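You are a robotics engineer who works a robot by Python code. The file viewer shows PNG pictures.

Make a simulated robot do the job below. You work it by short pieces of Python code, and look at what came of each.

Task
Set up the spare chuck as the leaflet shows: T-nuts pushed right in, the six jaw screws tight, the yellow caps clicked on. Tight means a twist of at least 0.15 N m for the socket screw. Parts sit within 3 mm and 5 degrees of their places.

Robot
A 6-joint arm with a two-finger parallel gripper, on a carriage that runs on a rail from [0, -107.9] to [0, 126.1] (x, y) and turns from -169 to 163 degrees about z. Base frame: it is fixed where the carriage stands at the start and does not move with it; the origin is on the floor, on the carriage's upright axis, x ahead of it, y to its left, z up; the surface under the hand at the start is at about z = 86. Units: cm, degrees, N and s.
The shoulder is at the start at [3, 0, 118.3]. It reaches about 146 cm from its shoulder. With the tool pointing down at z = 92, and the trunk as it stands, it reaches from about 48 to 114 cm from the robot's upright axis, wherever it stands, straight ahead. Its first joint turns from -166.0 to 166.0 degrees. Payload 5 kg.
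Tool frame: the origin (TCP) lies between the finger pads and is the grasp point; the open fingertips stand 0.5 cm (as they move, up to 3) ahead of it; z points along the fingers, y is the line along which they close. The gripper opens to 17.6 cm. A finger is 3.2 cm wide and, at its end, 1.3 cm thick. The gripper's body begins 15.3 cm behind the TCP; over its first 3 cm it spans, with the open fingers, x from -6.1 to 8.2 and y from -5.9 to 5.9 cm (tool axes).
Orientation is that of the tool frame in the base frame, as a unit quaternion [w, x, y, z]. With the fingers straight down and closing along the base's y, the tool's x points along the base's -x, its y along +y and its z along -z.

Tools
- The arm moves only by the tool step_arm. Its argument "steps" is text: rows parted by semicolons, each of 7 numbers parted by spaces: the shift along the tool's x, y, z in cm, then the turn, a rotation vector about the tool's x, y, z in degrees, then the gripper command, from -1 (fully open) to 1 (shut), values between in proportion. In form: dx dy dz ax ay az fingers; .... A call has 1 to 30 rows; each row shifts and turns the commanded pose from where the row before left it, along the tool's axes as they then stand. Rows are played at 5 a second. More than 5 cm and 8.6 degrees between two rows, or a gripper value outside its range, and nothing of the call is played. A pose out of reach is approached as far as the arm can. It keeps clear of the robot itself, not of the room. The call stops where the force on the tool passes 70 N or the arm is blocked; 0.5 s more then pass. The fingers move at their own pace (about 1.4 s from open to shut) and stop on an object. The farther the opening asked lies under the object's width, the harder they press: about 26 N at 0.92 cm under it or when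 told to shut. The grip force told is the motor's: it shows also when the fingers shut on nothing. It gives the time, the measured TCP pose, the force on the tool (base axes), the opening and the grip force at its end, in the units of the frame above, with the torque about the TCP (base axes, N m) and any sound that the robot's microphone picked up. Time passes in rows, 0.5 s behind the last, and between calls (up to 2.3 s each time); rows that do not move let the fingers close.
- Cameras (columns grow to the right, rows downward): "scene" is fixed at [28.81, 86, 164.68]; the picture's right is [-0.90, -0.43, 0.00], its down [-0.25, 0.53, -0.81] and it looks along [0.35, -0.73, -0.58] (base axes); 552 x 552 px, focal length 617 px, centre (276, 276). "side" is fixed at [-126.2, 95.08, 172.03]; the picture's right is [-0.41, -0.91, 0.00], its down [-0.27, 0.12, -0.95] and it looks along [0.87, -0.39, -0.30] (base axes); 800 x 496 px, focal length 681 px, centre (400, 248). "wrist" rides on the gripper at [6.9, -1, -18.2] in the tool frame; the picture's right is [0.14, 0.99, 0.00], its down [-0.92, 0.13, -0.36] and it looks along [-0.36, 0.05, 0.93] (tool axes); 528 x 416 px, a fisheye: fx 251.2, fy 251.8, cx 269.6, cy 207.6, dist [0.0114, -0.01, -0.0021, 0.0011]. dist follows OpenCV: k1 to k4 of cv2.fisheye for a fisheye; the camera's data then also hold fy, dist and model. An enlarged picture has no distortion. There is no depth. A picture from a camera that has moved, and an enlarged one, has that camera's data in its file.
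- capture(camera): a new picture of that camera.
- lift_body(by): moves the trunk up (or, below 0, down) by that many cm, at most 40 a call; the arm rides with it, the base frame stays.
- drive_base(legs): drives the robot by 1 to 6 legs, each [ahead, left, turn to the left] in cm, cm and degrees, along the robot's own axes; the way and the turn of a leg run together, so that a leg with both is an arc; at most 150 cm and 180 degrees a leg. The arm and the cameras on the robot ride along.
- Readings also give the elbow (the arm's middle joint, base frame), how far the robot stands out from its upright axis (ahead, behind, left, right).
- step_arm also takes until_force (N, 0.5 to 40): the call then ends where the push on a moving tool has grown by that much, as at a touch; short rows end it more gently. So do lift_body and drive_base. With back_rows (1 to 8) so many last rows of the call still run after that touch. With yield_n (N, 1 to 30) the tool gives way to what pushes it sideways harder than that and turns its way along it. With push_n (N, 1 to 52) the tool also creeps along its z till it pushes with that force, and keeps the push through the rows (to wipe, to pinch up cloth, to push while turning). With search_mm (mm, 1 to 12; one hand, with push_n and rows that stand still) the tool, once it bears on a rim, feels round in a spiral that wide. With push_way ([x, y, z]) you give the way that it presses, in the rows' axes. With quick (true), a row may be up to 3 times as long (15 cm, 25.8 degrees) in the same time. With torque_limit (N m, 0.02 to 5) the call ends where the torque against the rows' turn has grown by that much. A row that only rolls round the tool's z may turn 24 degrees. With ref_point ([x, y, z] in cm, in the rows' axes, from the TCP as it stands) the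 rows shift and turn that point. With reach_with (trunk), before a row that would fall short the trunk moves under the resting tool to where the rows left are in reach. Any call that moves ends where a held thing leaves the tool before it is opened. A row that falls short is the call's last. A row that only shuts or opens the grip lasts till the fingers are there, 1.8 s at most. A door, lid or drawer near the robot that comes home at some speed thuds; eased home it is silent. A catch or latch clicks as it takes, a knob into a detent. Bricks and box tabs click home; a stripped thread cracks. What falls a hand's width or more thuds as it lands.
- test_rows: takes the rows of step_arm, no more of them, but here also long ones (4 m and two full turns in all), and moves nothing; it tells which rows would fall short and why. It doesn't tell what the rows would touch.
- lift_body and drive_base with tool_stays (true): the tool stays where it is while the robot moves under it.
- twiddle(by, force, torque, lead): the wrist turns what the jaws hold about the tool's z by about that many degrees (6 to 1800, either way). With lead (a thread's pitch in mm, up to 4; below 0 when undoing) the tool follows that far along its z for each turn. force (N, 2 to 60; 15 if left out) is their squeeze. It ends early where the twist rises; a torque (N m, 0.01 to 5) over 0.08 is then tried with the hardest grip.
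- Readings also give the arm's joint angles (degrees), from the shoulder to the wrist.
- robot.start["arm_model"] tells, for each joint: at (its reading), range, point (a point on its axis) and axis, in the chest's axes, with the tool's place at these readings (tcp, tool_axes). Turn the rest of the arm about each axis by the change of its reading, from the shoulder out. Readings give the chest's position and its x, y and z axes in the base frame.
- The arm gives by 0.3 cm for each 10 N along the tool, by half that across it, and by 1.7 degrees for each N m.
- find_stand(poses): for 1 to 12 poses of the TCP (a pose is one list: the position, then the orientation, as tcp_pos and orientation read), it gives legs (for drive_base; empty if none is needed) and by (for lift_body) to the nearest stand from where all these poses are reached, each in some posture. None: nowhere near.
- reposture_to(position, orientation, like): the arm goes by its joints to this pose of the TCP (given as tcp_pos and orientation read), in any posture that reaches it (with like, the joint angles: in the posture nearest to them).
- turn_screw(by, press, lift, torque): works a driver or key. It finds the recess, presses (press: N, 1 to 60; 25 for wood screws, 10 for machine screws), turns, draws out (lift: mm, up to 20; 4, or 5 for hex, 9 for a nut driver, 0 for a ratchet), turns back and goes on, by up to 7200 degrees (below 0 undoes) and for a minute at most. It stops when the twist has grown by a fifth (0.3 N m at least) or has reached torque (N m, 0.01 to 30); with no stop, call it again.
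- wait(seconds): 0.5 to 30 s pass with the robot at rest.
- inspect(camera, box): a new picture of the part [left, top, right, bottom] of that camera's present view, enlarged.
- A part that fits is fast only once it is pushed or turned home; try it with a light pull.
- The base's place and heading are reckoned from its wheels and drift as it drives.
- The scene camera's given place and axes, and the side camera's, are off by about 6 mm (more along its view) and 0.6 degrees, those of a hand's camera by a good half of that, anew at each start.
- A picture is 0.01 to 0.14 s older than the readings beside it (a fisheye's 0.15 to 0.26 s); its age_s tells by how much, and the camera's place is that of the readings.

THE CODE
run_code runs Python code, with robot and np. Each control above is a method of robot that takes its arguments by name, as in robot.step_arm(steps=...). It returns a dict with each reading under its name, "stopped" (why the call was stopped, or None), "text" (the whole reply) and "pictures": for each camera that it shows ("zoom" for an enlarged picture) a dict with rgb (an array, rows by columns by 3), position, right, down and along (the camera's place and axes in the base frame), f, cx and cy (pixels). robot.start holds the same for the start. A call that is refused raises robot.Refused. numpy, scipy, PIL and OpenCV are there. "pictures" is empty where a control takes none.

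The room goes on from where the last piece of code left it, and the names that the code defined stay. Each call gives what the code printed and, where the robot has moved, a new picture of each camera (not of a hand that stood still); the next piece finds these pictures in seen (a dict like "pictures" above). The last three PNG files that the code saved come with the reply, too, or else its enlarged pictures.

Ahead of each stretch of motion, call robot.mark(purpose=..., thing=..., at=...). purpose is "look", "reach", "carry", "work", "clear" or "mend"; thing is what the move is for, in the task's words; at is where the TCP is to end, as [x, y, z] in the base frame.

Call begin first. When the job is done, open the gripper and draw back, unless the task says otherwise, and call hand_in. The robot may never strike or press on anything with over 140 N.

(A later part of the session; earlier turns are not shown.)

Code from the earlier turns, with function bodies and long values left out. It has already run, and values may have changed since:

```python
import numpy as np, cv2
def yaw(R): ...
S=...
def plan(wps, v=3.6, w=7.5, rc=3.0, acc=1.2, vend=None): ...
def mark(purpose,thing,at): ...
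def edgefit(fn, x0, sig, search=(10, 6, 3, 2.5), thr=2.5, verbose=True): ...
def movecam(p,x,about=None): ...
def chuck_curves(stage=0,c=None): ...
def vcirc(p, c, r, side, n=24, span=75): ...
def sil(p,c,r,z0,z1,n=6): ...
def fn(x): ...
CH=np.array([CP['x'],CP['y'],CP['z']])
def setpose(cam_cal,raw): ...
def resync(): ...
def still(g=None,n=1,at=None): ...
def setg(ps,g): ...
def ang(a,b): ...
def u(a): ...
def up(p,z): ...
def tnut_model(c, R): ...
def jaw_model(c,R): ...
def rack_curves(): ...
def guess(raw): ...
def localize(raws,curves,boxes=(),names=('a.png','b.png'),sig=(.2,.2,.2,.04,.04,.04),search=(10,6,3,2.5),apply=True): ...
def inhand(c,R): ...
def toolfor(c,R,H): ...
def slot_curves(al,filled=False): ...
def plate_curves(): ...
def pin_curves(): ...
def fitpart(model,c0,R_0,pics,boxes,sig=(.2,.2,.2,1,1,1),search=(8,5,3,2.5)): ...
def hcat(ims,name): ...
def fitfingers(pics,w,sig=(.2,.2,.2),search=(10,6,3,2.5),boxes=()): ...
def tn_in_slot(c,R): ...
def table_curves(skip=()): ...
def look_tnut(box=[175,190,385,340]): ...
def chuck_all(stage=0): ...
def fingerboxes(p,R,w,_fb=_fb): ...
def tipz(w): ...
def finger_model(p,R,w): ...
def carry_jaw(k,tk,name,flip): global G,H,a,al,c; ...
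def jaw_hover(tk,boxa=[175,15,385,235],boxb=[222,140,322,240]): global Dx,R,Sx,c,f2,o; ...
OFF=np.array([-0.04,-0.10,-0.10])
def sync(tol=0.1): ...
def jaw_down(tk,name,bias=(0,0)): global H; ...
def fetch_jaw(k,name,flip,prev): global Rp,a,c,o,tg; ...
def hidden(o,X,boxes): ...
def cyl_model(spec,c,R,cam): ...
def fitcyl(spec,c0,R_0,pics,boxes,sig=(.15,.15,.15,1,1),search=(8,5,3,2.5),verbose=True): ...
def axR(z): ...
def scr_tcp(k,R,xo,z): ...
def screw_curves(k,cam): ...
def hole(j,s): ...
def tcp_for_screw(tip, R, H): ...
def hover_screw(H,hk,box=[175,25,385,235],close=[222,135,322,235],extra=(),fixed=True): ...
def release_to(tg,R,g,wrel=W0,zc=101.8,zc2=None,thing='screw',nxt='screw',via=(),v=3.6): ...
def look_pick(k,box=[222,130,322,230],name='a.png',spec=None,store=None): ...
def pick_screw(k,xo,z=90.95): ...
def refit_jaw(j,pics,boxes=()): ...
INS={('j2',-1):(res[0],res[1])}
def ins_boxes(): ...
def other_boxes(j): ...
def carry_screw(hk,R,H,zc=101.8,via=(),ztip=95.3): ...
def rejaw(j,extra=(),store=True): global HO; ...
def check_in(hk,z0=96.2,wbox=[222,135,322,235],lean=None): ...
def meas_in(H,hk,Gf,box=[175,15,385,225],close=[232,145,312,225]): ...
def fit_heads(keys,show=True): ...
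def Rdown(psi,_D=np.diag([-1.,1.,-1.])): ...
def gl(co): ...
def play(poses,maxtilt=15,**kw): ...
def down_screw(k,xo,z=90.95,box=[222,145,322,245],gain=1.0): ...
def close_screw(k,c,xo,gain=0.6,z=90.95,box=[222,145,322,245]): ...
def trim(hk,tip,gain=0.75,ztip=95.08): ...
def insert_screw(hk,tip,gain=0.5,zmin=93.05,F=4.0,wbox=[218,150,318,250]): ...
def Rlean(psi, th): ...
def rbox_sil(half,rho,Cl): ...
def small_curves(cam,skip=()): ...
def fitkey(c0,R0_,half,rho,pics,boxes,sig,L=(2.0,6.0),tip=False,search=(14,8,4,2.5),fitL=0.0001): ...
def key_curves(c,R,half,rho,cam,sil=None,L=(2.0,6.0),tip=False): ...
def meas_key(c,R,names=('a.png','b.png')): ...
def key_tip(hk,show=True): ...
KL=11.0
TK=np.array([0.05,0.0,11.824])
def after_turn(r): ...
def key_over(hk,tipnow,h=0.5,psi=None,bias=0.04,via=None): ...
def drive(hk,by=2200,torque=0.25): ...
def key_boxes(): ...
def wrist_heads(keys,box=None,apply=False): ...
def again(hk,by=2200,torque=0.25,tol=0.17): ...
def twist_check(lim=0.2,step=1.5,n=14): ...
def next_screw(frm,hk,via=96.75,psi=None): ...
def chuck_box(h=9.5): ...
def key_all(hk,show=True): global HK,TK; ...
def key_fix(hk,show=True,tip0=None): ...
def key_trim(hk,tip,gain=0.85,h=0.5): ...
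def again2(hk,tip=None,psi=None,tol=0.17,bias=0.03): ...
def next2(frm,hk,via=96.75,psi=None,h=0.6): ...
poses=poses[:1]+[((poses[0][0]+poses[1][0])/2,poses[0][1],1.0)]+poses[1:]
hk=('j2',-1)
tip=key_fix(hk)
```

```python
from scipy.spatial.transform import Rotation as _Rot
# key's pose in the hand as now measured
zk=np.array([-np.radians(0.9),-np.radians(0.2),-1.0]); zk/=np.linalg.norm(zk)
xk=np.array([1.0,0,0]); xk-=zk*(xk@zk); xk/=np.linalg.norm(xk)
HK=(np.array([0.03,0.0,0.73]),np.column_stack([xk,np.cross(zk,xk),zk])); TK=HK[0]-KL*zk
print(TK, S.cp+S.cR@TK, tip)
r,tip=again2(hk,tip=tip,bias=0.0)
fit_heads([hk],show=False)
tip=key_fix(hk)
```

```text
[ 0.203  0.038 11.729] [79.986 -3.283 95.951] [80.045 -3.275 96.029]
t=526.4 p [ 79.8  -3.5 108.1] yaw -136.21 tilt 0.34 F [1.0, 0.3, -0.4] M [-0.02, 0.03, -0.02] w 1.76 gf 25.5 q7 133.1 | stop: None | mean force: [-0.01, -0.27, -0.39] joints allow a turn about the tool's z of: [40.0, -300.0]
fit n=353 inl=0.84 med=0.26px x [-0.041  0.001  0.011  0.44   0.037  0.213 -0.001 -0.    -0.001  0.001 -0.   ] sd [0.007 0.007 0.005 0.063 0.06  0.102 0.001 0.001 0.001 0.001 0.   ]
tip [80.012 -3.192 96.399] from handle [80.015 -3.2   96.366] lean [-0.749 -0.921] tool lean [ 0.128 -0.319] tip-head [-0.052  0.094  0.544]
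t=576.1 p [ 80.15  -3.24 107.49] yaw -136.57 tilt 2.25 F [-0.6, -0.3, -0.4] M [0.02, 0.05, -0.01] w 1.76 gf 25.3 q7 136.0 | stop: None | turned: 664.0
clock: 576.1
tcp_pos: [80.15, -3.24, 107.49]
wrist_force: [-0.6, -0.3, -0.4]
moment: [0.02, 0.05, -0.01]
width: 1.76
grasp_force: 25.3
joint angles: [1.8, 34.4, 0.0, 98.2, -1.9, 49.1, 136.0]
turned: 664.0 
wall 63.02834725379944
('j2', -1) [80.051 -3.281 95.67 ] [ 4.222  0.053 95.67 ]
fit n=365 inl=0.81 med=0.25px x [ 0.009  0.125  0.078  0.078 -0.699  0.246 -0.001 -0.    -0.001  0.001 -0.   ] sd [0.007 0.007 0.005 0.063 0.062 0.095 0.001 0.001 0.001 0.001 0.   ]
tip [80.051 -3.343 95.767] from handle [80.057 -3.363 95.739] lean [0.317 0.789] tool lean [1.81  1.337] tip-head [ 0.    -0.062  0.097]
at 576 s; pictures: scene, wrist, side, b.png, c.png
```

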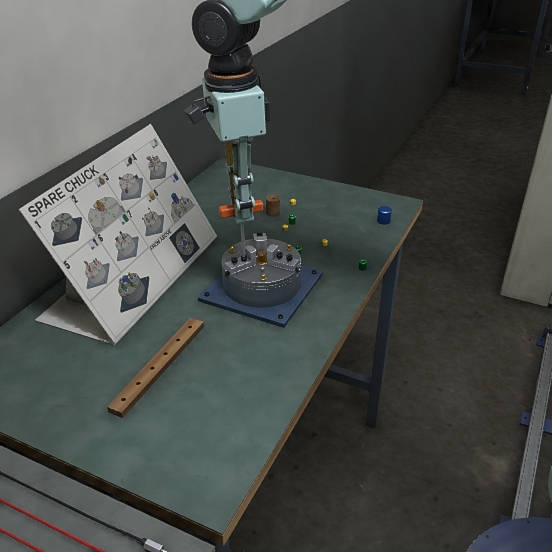

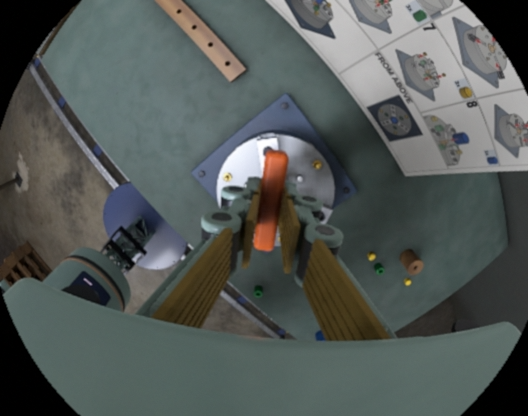

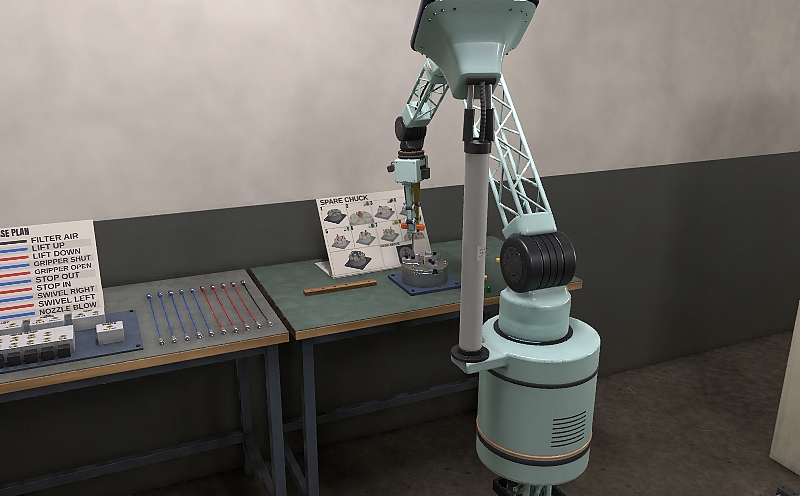

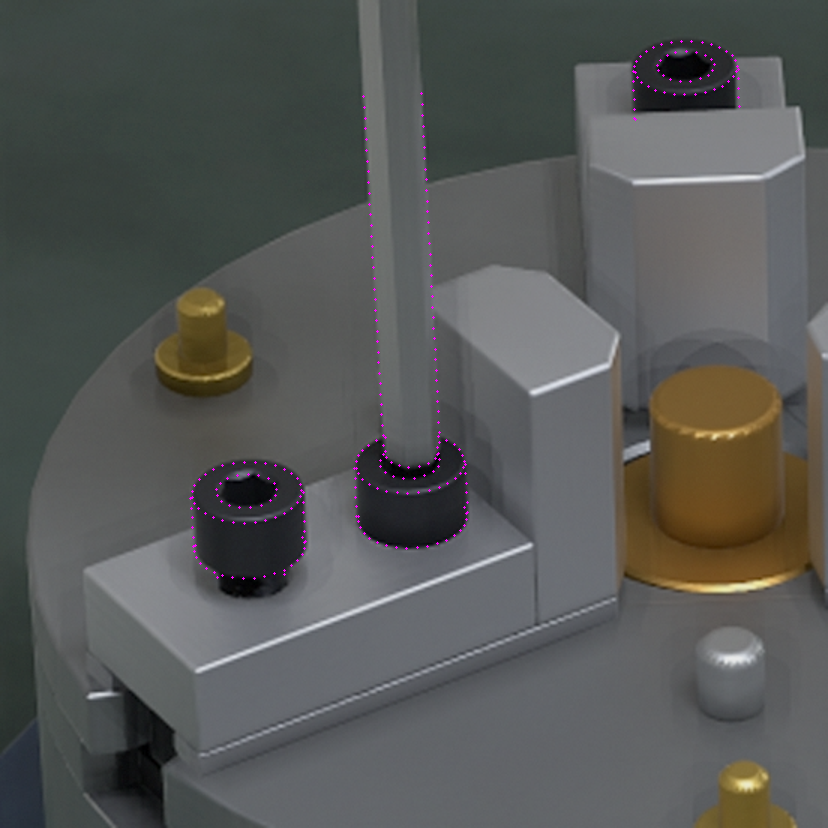

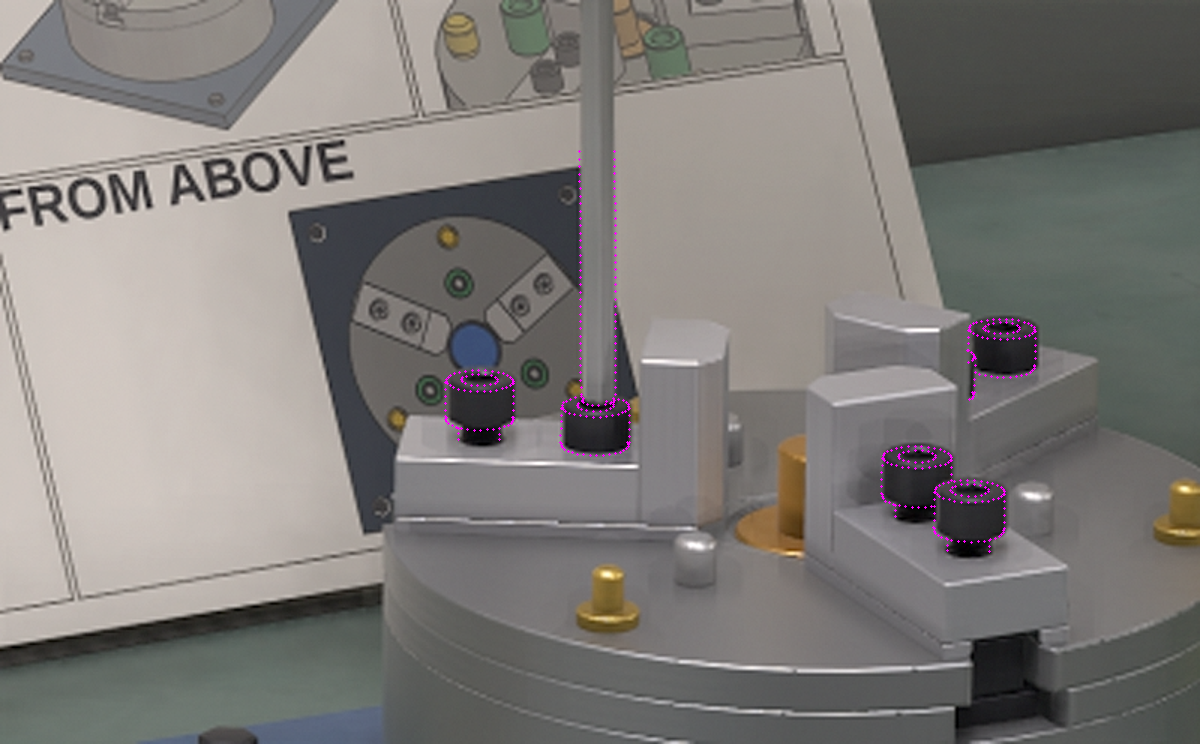

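```python
def upd_key(tip,w=0.7):
    """refresh the key's lean in the hand from the last key_fix"""
    global HK,TK
    z=S.R.T@S.keylean; z=w*z+(1-w)*HK[1][:,2]; z/=np.linalg.norm(z)
    x=np.array([1.0,0,0]); x-=z*(x@z); x/=np.linalg.norm(x)
    t=S.R.T@(tip-(S.p+OFF)); c=HK[0].copy(); c[2]=0.5*c[2]+0.5*(t[2]-KL)
    HK=(c,np.column_stack([x,np.cross(z,x),z])); TK=HK[0]-KL*z
    print('key lean in hand',np.degrees(z[:2]).round(2),'tip in hand',t.round(2),'TK',TK.round(2))
upd_key(tip)
r,tip=again2(hk,tip=tip,bias=0.0)
fit_heads([hk],show=False)
```

```text
key lean in hand [-1.29 -0.5 ] tip in hand [ 0.41  0.02 11.62] TK [ 0.28  0.1  11.67]
t=576.9 p [ 79.67  -3.4  107.88] yaw -136.57 tilt 0.16 F [0.0, 0.4, -0.7] M [-0.02, 0.06, 0.03] w 1.76 gf 25.4 q7 133.9 | stop: None | mean force: [-0.41, 0.03, -0.65] joints allow a turn about the tool's z of: [30.0, -300.0]
fit n=360 inl=0.82 med=0.26px x [-0.037 -0.014 -0.032  0.219 -0.131  0.266 -0.001 -0.    -0.001  0.001  0.   ] sd [0.007 0.007 0.005 0.065 0.063 0.099 0.001 0.001 0.001 0.001 0.   ]
tip [80.044 -3.267 96.143] from handle [80.038 -3.252 96.139] lean [-1.411 -0.751] tool lean [-0.149  0.064] tip-head [-0.006  0.014  0.473]
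t=601.1 p [ 79.87  -3.36 106.85] yaw -78.29 tilt 1.78 F [0.3, -0.5, 0.6] M [-0.07, 0.02, 0.01] w 1.76 gf 25.2 q7 77.7 | stop: the twist has grown | turned: 20.0 stopped: the twist has grown
clock: 601.1
tcp_pos: [79.87, -3.36, 106.85]
wrist_force: [0.3, -0.5, 0.6]
moment: [-0.07, 0.02, 0.01]
width: 1.76
grasp_force: 25.2
joint angles: [1.9, 33.6, 0.0, 100.8, -2.0, 44.5, 77.7]
turned: 20.0
stopped: the twist has grown 
wall 33.510700702667236
('j2', -1) [80.043 -3.288 95.652] [ 4.212  0.057 95.652]
at 601 s; pictures: scene, wrist, side, b.png, c.png
```

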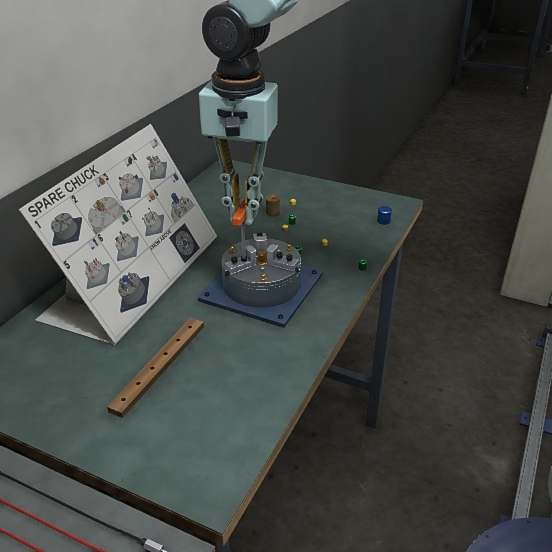

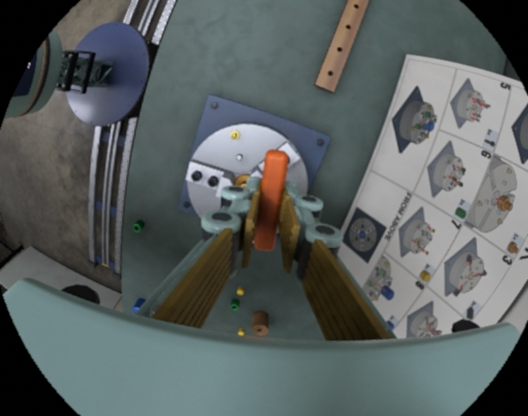

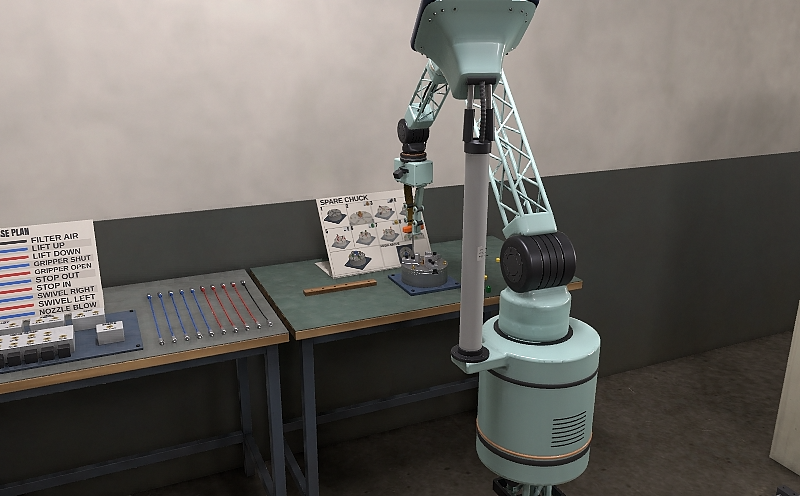

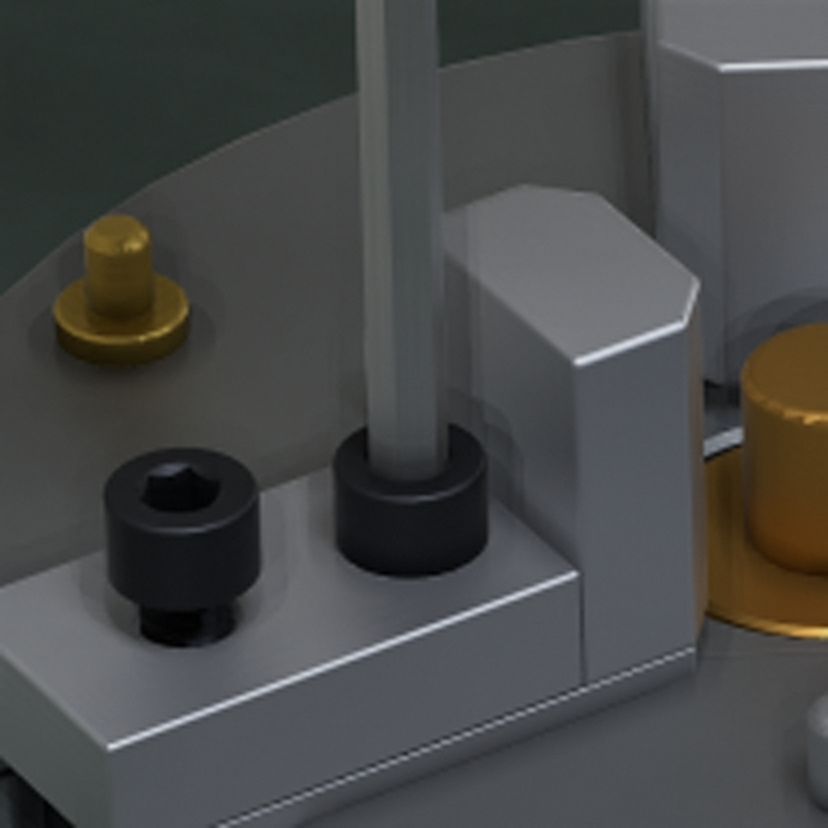

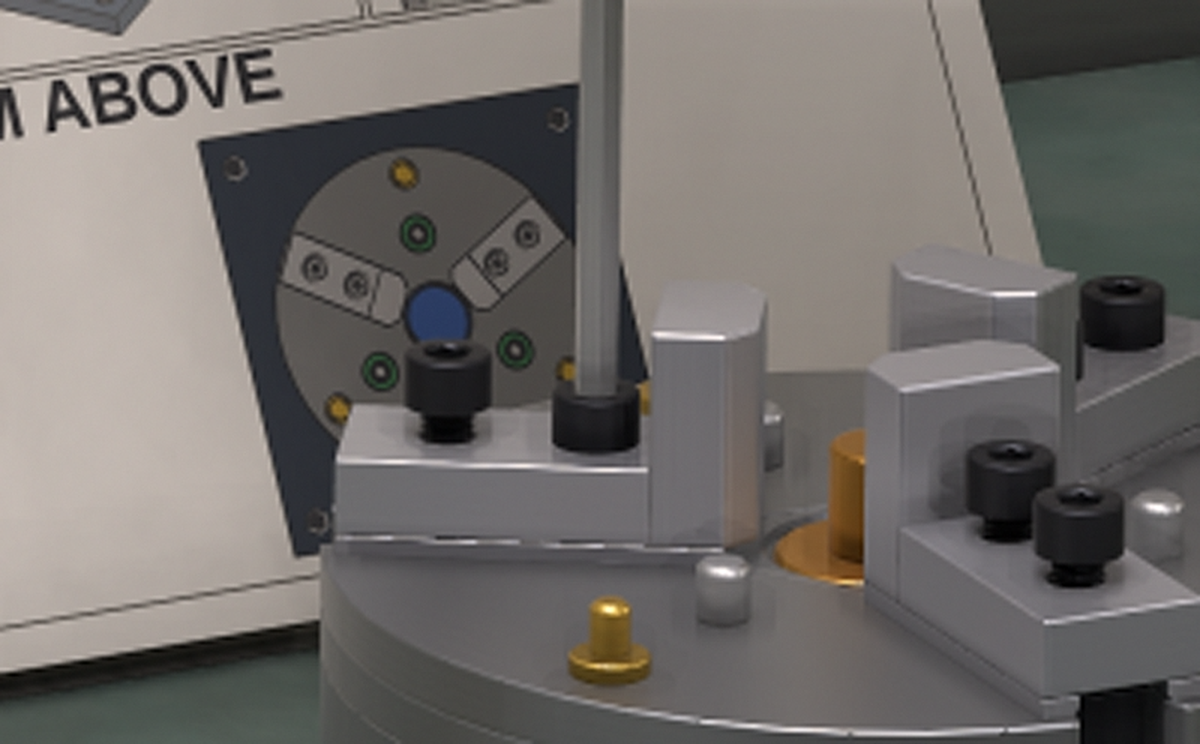

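```python
r=twist_check()
tip=key_fix(hk,show=False); upd_key(up(tip[:2],S.p[2]+OFF[2]-TK[2]))
fit_heads([('j2',1)],show=True)
```

```text
t=602.3 p [ 80.06  -3.09 106.96] yaw -82.20 tilt 2.10 F [0.8, -0.4, -0.7] M [-0.08, -0.05, 0.0] w 1.76 gf 25.5 q7 82.7 | stop: stopped in row 5: the torque grew by the amount asked; the commanded pose is now the measured one | joints allow a turn about the tool's z of: [90.0, -250.0] stopped in row 5: the torque grew by the amount asked; the commanded pose is now the measured one
turned 5.0 moment [-0.08, -0.05, 0.0] stopped in row 5: the torque grew by the amount asked; the commanded pose is now the measured one
fit n=355 inl=0.76 med=0.31px x [-0.02  -0.022  0.02  -0.153  0.539  0.337 -0.    -0.    -0.     0.     0.   ] sd [0.007 0.005 0.005 0.048 0.062 0.097 0.001 0.001 0.001 0.001 0.   ]
tip [80.101 -3.375 95.208] from handle [80.098 -3.355 95.208] lean [-0.489  0.783] tool lean [-0.704  1.983] tip-head [ 0.058 -0.087 -0.444]
key lean in hand [-1.24 -0.11] tip in hand [ 0.23 -0.03 11.67] TK [ 0.27  0.02 11.67]
('j2', 1) [81.18  -1.398 96.153] [ 6.417  0.012 96.153]
at 602 s; pictures: scene, wrist, side, b.png, c.png
```

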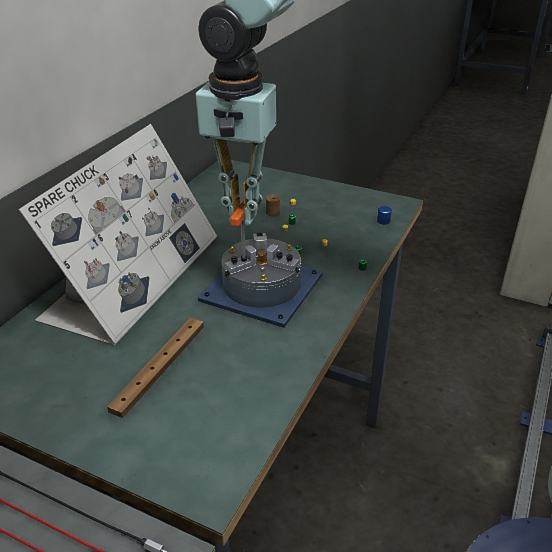

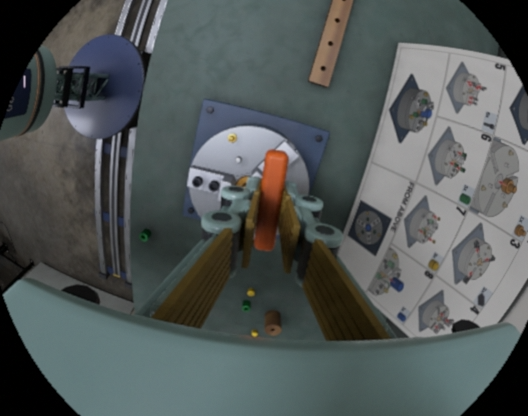

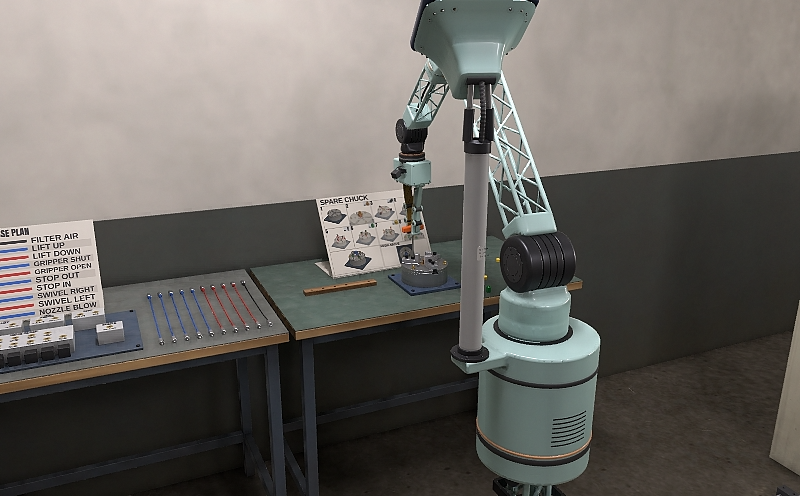

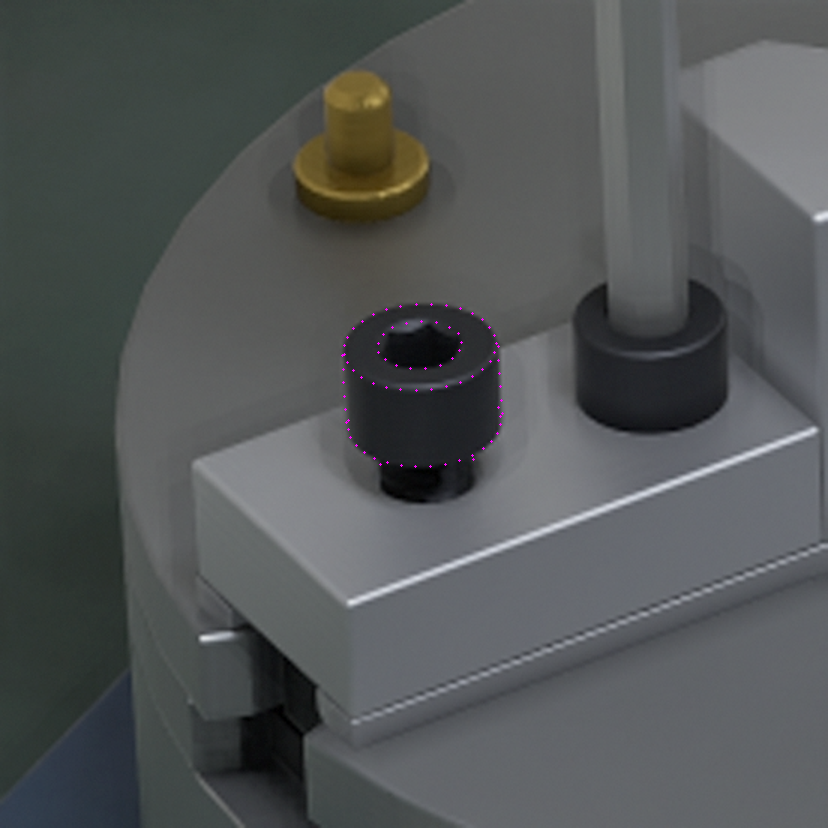

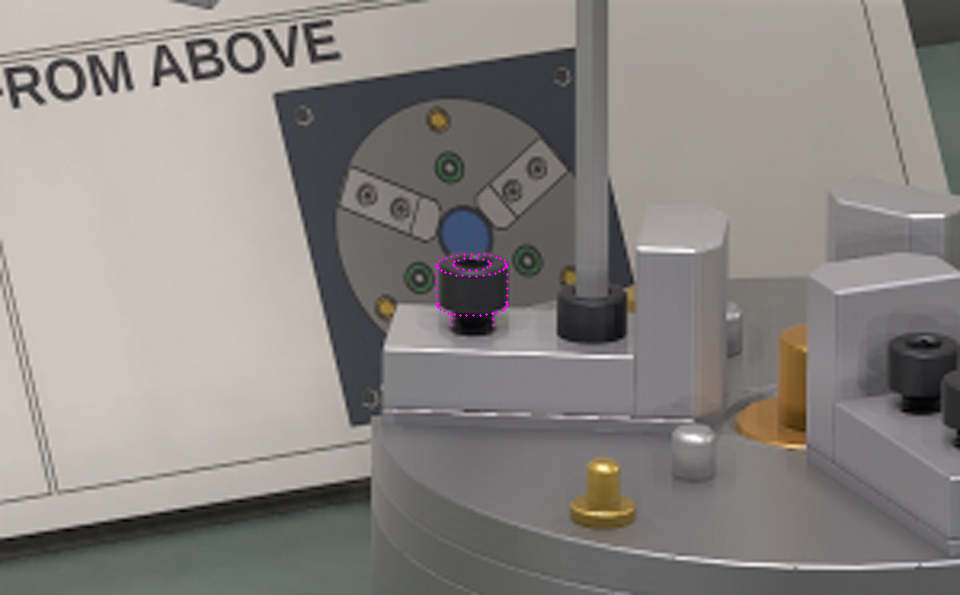

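```python
def go_next(frm,hk,via=96.85,h=0.6,tol=0.17):
    poses=next2(frm,hk,via=via,h=h)
    poses=poses[:1]+[((poses[0][0]+poses[1][0])/2,poses[0][1],1.0)]*(via>97.5)+poses[1:]
    play(poses+still(n=2,at=poses[-1]))
    tip=key_fix(hk); d=tip-INS[hk][0]
    if not(np.linalg.norm(d[:2])<tol and 0.28<d[2]<1.0):
        print('NOT ALIGNED',d); return None,tip
    r=drive(hk); fit_heads([hk],show=False); tip=key_fix(hk); upd_key(tip)
    return r,tip
hk=('j2',1)
r,tip=go_next(('j2',-1),hk)
```

```text
tip est [80.149 -3.325 95.19 ] head [80.043 -3.288 95.652]
[(80.03, -3.26, 95.99), (80.69, -2.17, 96.79), (81.18, -1.4, 96.75)]
t=603.5 p [ 81.36  -1.92 108.66] yaw -82.30 tilt 0.32 F [0.1, 0.3, -1.2] M [0.02, 0.04, -0.02] w 1.76 gf 26.0 q7 80.4 | stop: None | mean force: [0.3, 0.16, -0.54] joints allow a turn about the tool's z of: [90.0, -250.0]
fit n=350 inl=0.81 med=0.30px x [ 0.097 -0.099  0.059  0.391  0.21   0.316 -0.    -0.    -0.001  0.    -0.   ] sd [0.007 0.006 0.005 0.049 0.06  0.1   0.001 0.001 0.001 0.001 0.   ]
tip [81.272 -1.482 96.824] from handle [81.235 -1.422 96.814] lean [ 0.272 -1.635] tool lean [ 0.022 -0.323] tip-head [ 0.092 -0.084  0.671]
t=661.4 p [ 81.21  -1.39 107.75] yaw -132.21 tilt 2.90 F [0.3, 0.3, -0.5] M [0.0, 0.01, -0.01] w 1.76 gf 25.5 q7 133.6 | stop: None | turned: 747.0
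clock: 661.4
tcp_pos: [81.21, -1.39, 107.75]
wrist_force: [0.3, 0.3, -0.5]
moment: [0.0, 0.01, -0.01]
width: 1.76
grasp_force: 25.5
joint angles: [0.2, 35.2, 0.0, 96.1, -2.4, 50.8, 133.6]
turned: 747.0 
wall 79.55918383598328
('j2', 1) [81.213 -1.457 96.055] [ 6.382 -0.045 96.055]
fit n=356 inl=0.81 med=0.26px x [ 0.139  0.229  0.087  0.234 -0.549  0.175 -0.001 -0.    -0.001  0.001  0.   ] sd [0.007 0.007 0.005 0.062 0.062 0.096 0.001 0.001 0.001 0.001 0.   ]
tip [81.173 -1.432 96.084] from handle [81.175 -1.43  96.068] lean [0.672 0.879] tool lean [2.142 1.952] tip-head [-0.039  0.025  0.029]
key lean in hand [-1.62 -0.29] tip in hand [ 0.63  0.02 11.55] TK [ 0.34  0.06 11.61]
at 661 s; pictures: scene, wrist, side, b.png, c.png
```

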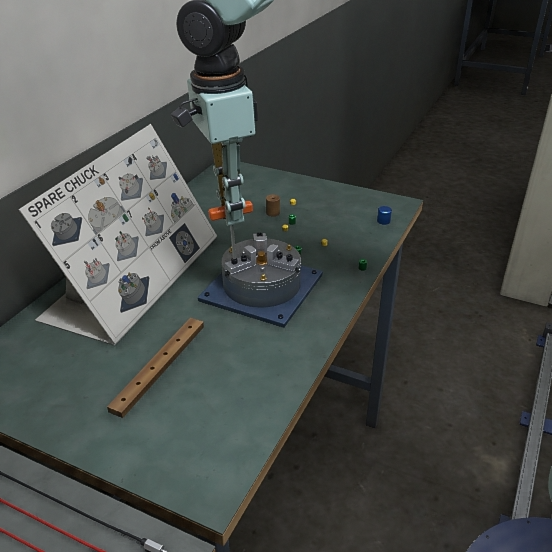

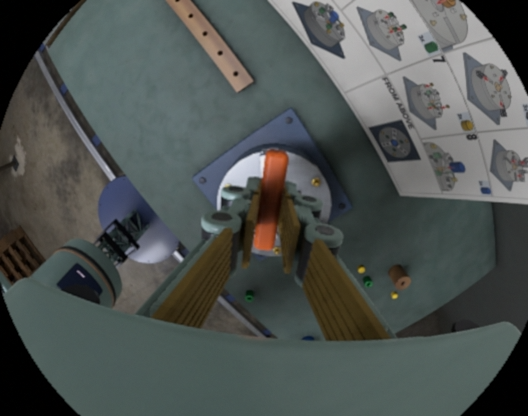

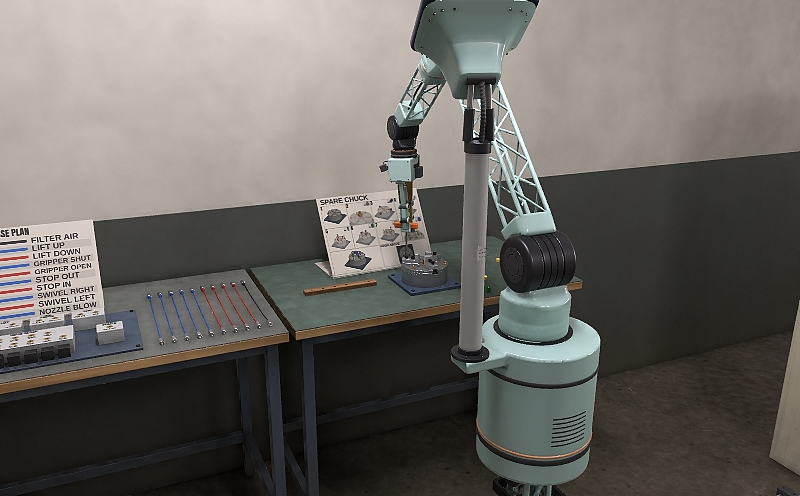

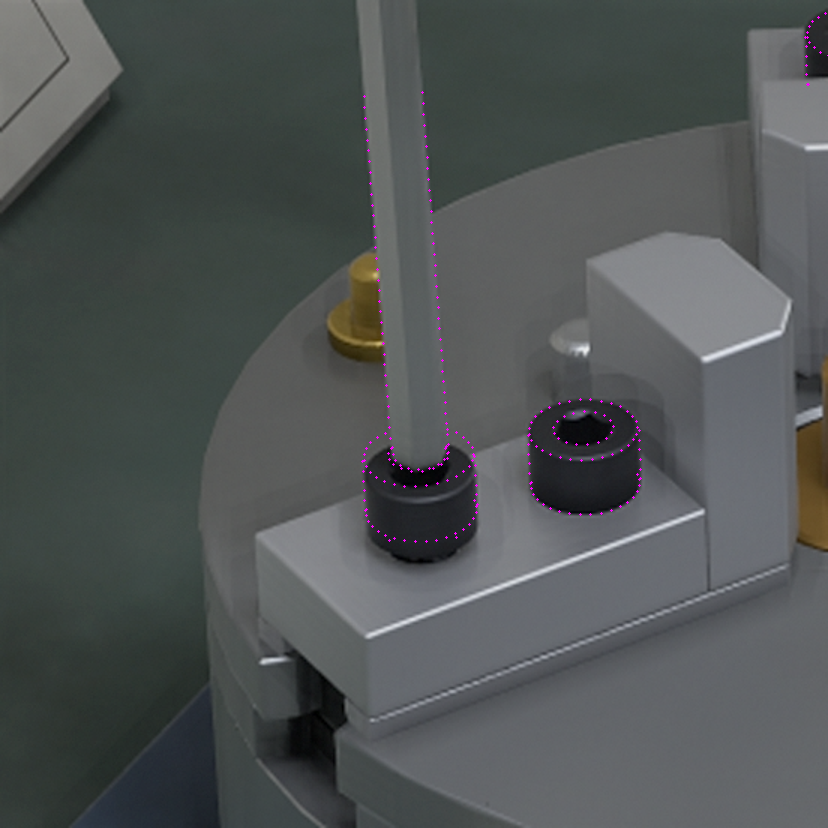

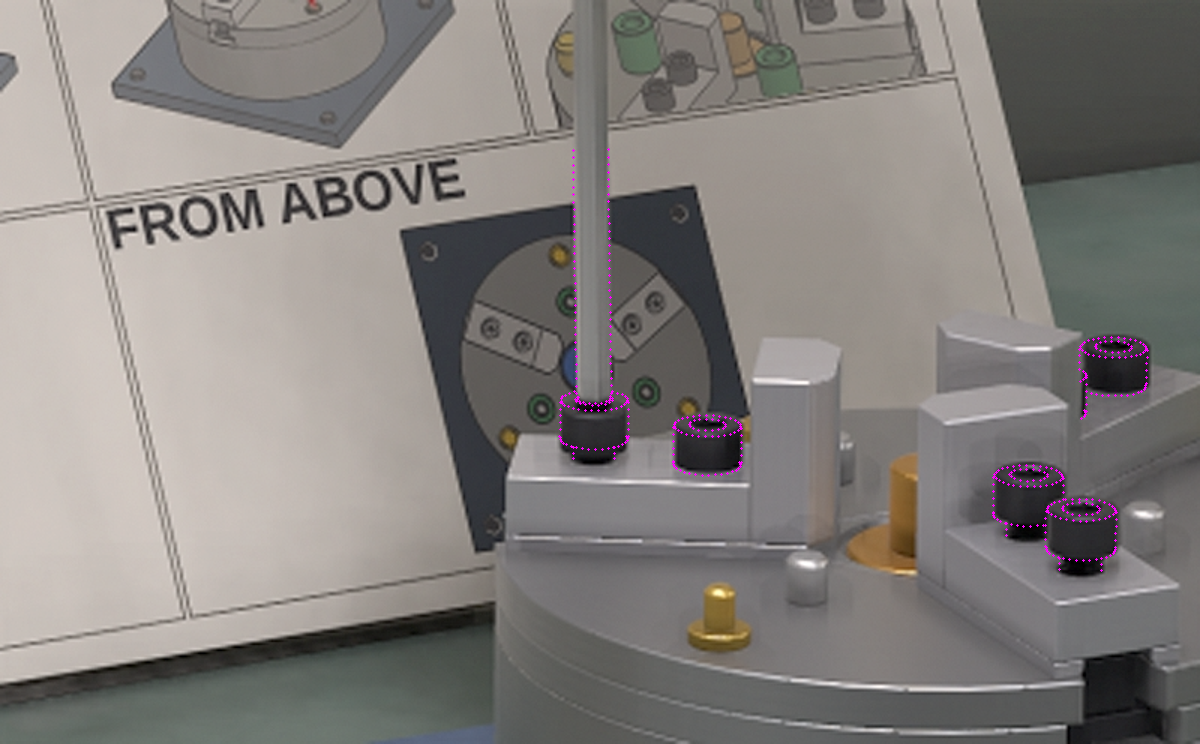

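```python
INS[hk]=(np.array([81.17,-1.39,95.90]),np.eye(3)); fit_heads([hk],show=False)
def round_(hk,tip,dz=0.22):
    key_over(hk,tip,bias=0.0)
    tip=key_fix(hk,show=True); d=tip-INS[hk][0]
    if not(np.linalg.norm(d[:2])<0.17 and 0.28<d[2]<1.0): print('NOT ALIGNED',d); return None,tip
    upd_key(tip)
    r=drive(hk)
    INS[hk]=(INS[hk][0]-np.array([0,0,0.125*r['turned']/360]),np.eye(3))
    if r['stopped'] is None:
        fit_heads([hk],show=False); tip=key_fix(hk); upd_key(tip)
    return r,tip
r,tip=round_(hk,tip)
```

```text
('j2', 1) [81.159 -1.37  95.904] [ 6.431  0.045 95.904]
t=662.3 p [ 80.75  -1.6  108.21] yaw -132.20 tilt 0.23 F [0.5, -0.8, -0.5] M [-0.01, 0.01, 0.0] w 1.76 gf 25.8 q7 131.1 | stop: None | mean force: [-0.02, 0.5, -0.41] joints allow a turn about the tool's z of: [40.0, -300.0]
fit n=350 inl=0.79 med=0.25px x [-0.011 -0.007  0.101 -0.173 -0.189  0.203 -0.001 -0.001 -0.001  0.001 -0.   ] sd [0.007 0.007 0.005 0.063 0.065 0.098 0.001 0.001 0.001 0.001 0.   ]
tip [81.174 -1.403 96.574] from handle [81.183 -1.409 96.505] lean [-1.491 -0.836] tool lean [-0.093  0.21 ] tip-head [ 0.015 -0.034  0.671]
key lean in hand [-1.69 -0.32] tip in hand [ 0.55  0.1  11.54] TK [ 0.35  0.06 11.57]
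t=713.0 p [ 81.34  -1.29 107.55] yaw -132.97 tilt 3.08 F [-0.8, 0.3, -1.0] M [0.02, 0.02, 0.0] w 1.76 gf 25.9 q7 134.9 | stop: None | turned: 664.0
clock: 713.0
tcp_pos: [81.34, -1.29, 107.55]
wrist_force: [-0.8, 0.3, -1.0]
moment: [0.02, 0.02, 0.0]
width: 1.76
grasp_force: 25.9
joint angles: [0.0, 35.3, 0.0, 96.2, -3.0, 50.6, 134.9]
turned: 664.0 
wall 70.11092925071716
('j2', 1) [81.185 -1.422 95.641] [ 6.399 -0.003 95.641]
fit n=359 inl=0.84 med=0.25px x [-0.033  0.157 -0.006  0.277 -0.51   0.035 -0.001 -0.    -0.001  0.001 -0.   ] sd [0.007 0.006 0.005 0.059 0.063 0.092 0.001 0.001 0.001 0.001 0.   ]
tip [81.214 -1.411 95.872] from handle [81.213 -1.406 95.872] lean [0.274 0.902] tool lean [2.168 2.192] tip-head [0.029 0.01  0.231]
key lean in hand [-2.07 -0.45] tip in hand [ 0.55 -0.03 11.57] TK [ 0.43  0.09 11.56]
at 713 s; pictures: scene, wrist, side, b.png, c.png
```

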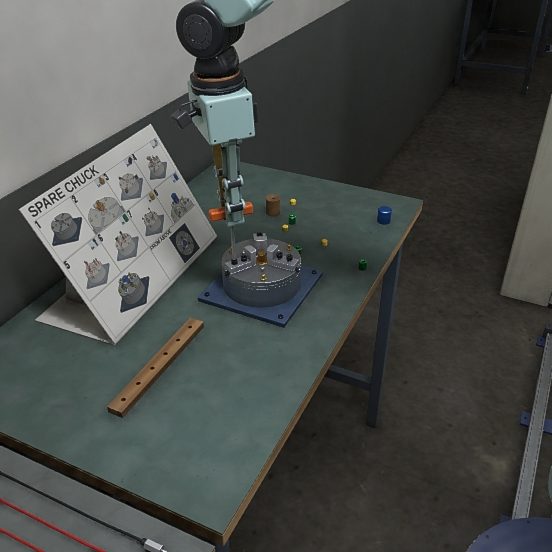

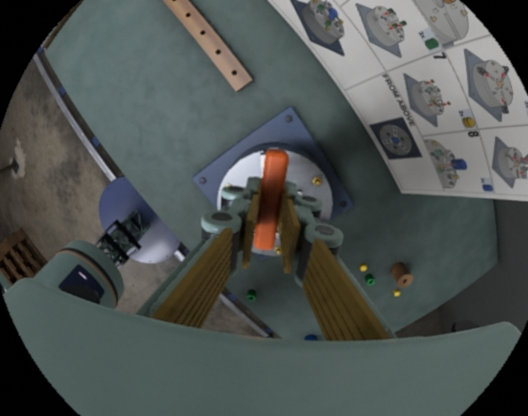

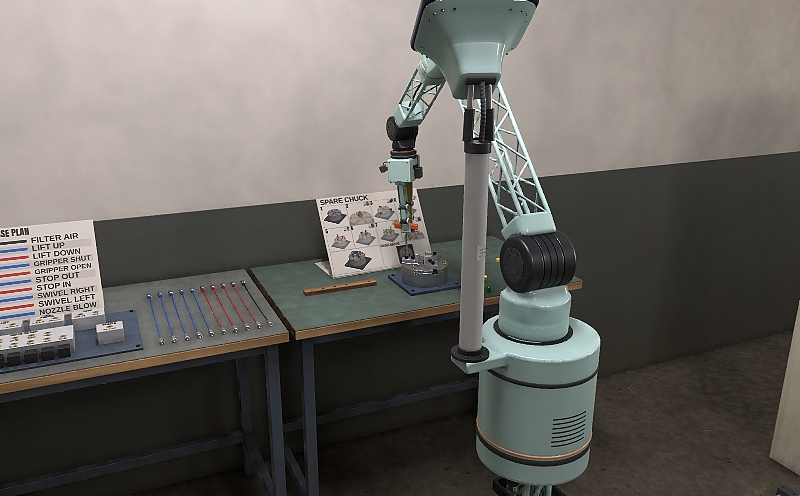

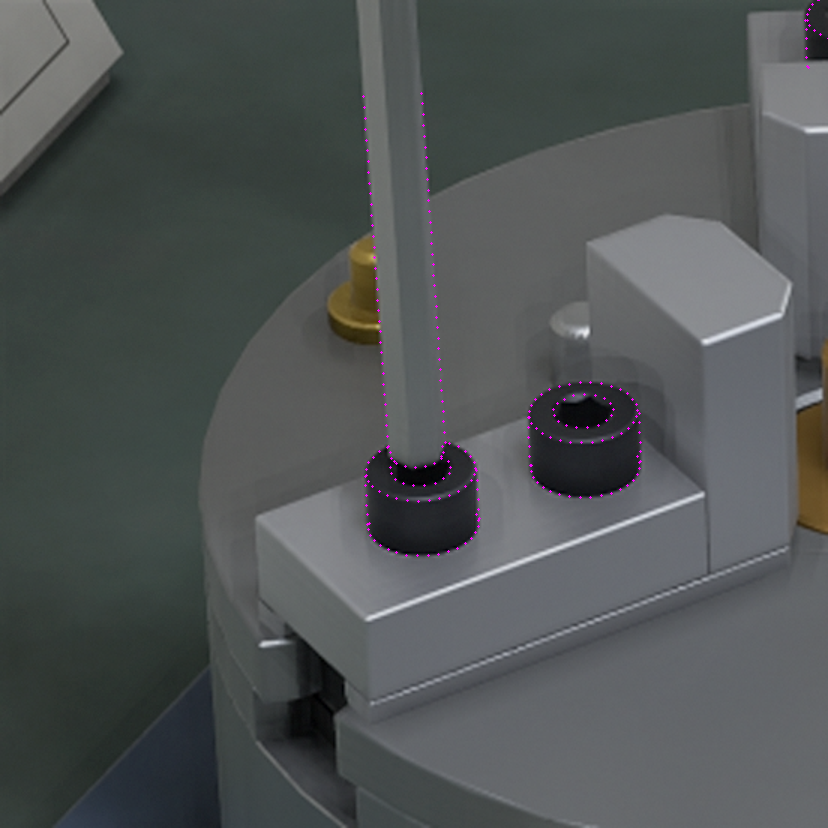

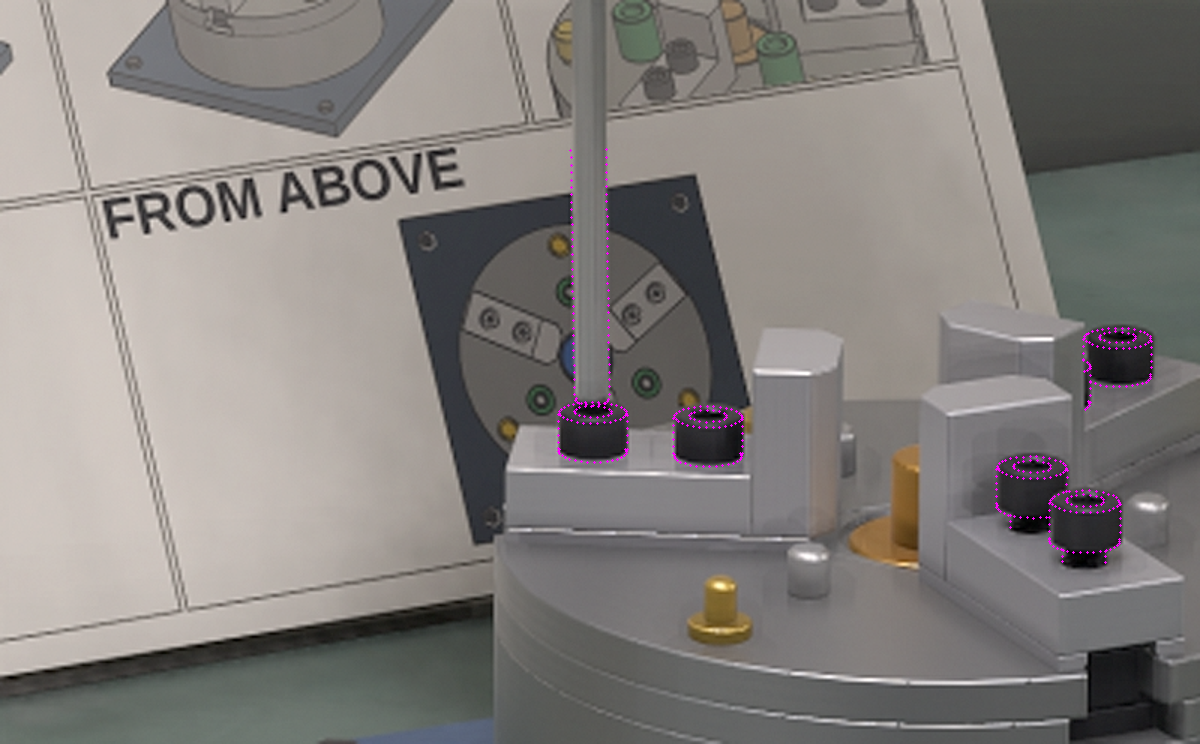

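```python
r,tip=round_(hk,tip)
```

```text
t=713.9 p [ 80.63  -1.84 107.9 ] yaw -132.97 tilt 0.26 F [0.2, 0.0, -0.9] M [-0.01, 0.0, 0.04] w 1.76 gf 25.6 q7 131.9 | stop: None | mean force: [-0.22, 0.15, -1.05] joints allow a turn about the tool's z of: [40.0, -300.0]
fit n=351 inl=0.80 med=0.26px x [-0.044 -0.023  0.073 -0.005 -0.077  0.052 -0.001 -0.001 -0.001  0.001 -0.   ] sd [0.007 0.007 0.005 0.063 0.065 0.094 0.001 0.001 0.001 0.001 0.   ]
tip [81.148 -1.438 96.212] from handle [81.156 -1.445 96.215] lean [-1.818 -1.204] tool lean [0.164 0.197] tip-head [-0.037 -0.016  0.571]
key lean in hand [-2.28 -0.48] tip in hand [ 0.8   0.06 11.58] TK [ 0.47  0.09 11.57]
t=732.8 p [ 81.24  -1.38 107.01] yaw 29.32 tilt 3.56 F [-0.8, -0.1, 0.2] M [0.05, 0.02, 0.02] w 1.76 gf 25.2 q7 -32.9 | stop: the twist has grown | turned: 5.0 stopped: the twist has grown
clock: 732.8
tcp_pos: [81.24, -1.38, 107.01]
wrist_force: [-0.8, -0.1, 0.2]
moment: [0.05, 0.02, 0.02]
width: 1.76
grasp_force: 25.2
joint angles: [1.7, 33.8, 0.0, 100.6, 2.6, 42.8, -32.9]
turned: 5.0
stopped: the twist has grown 
wall 27.557496547698975
at 733 s; pictures: scene, wrist, side, b.png, c.png
```

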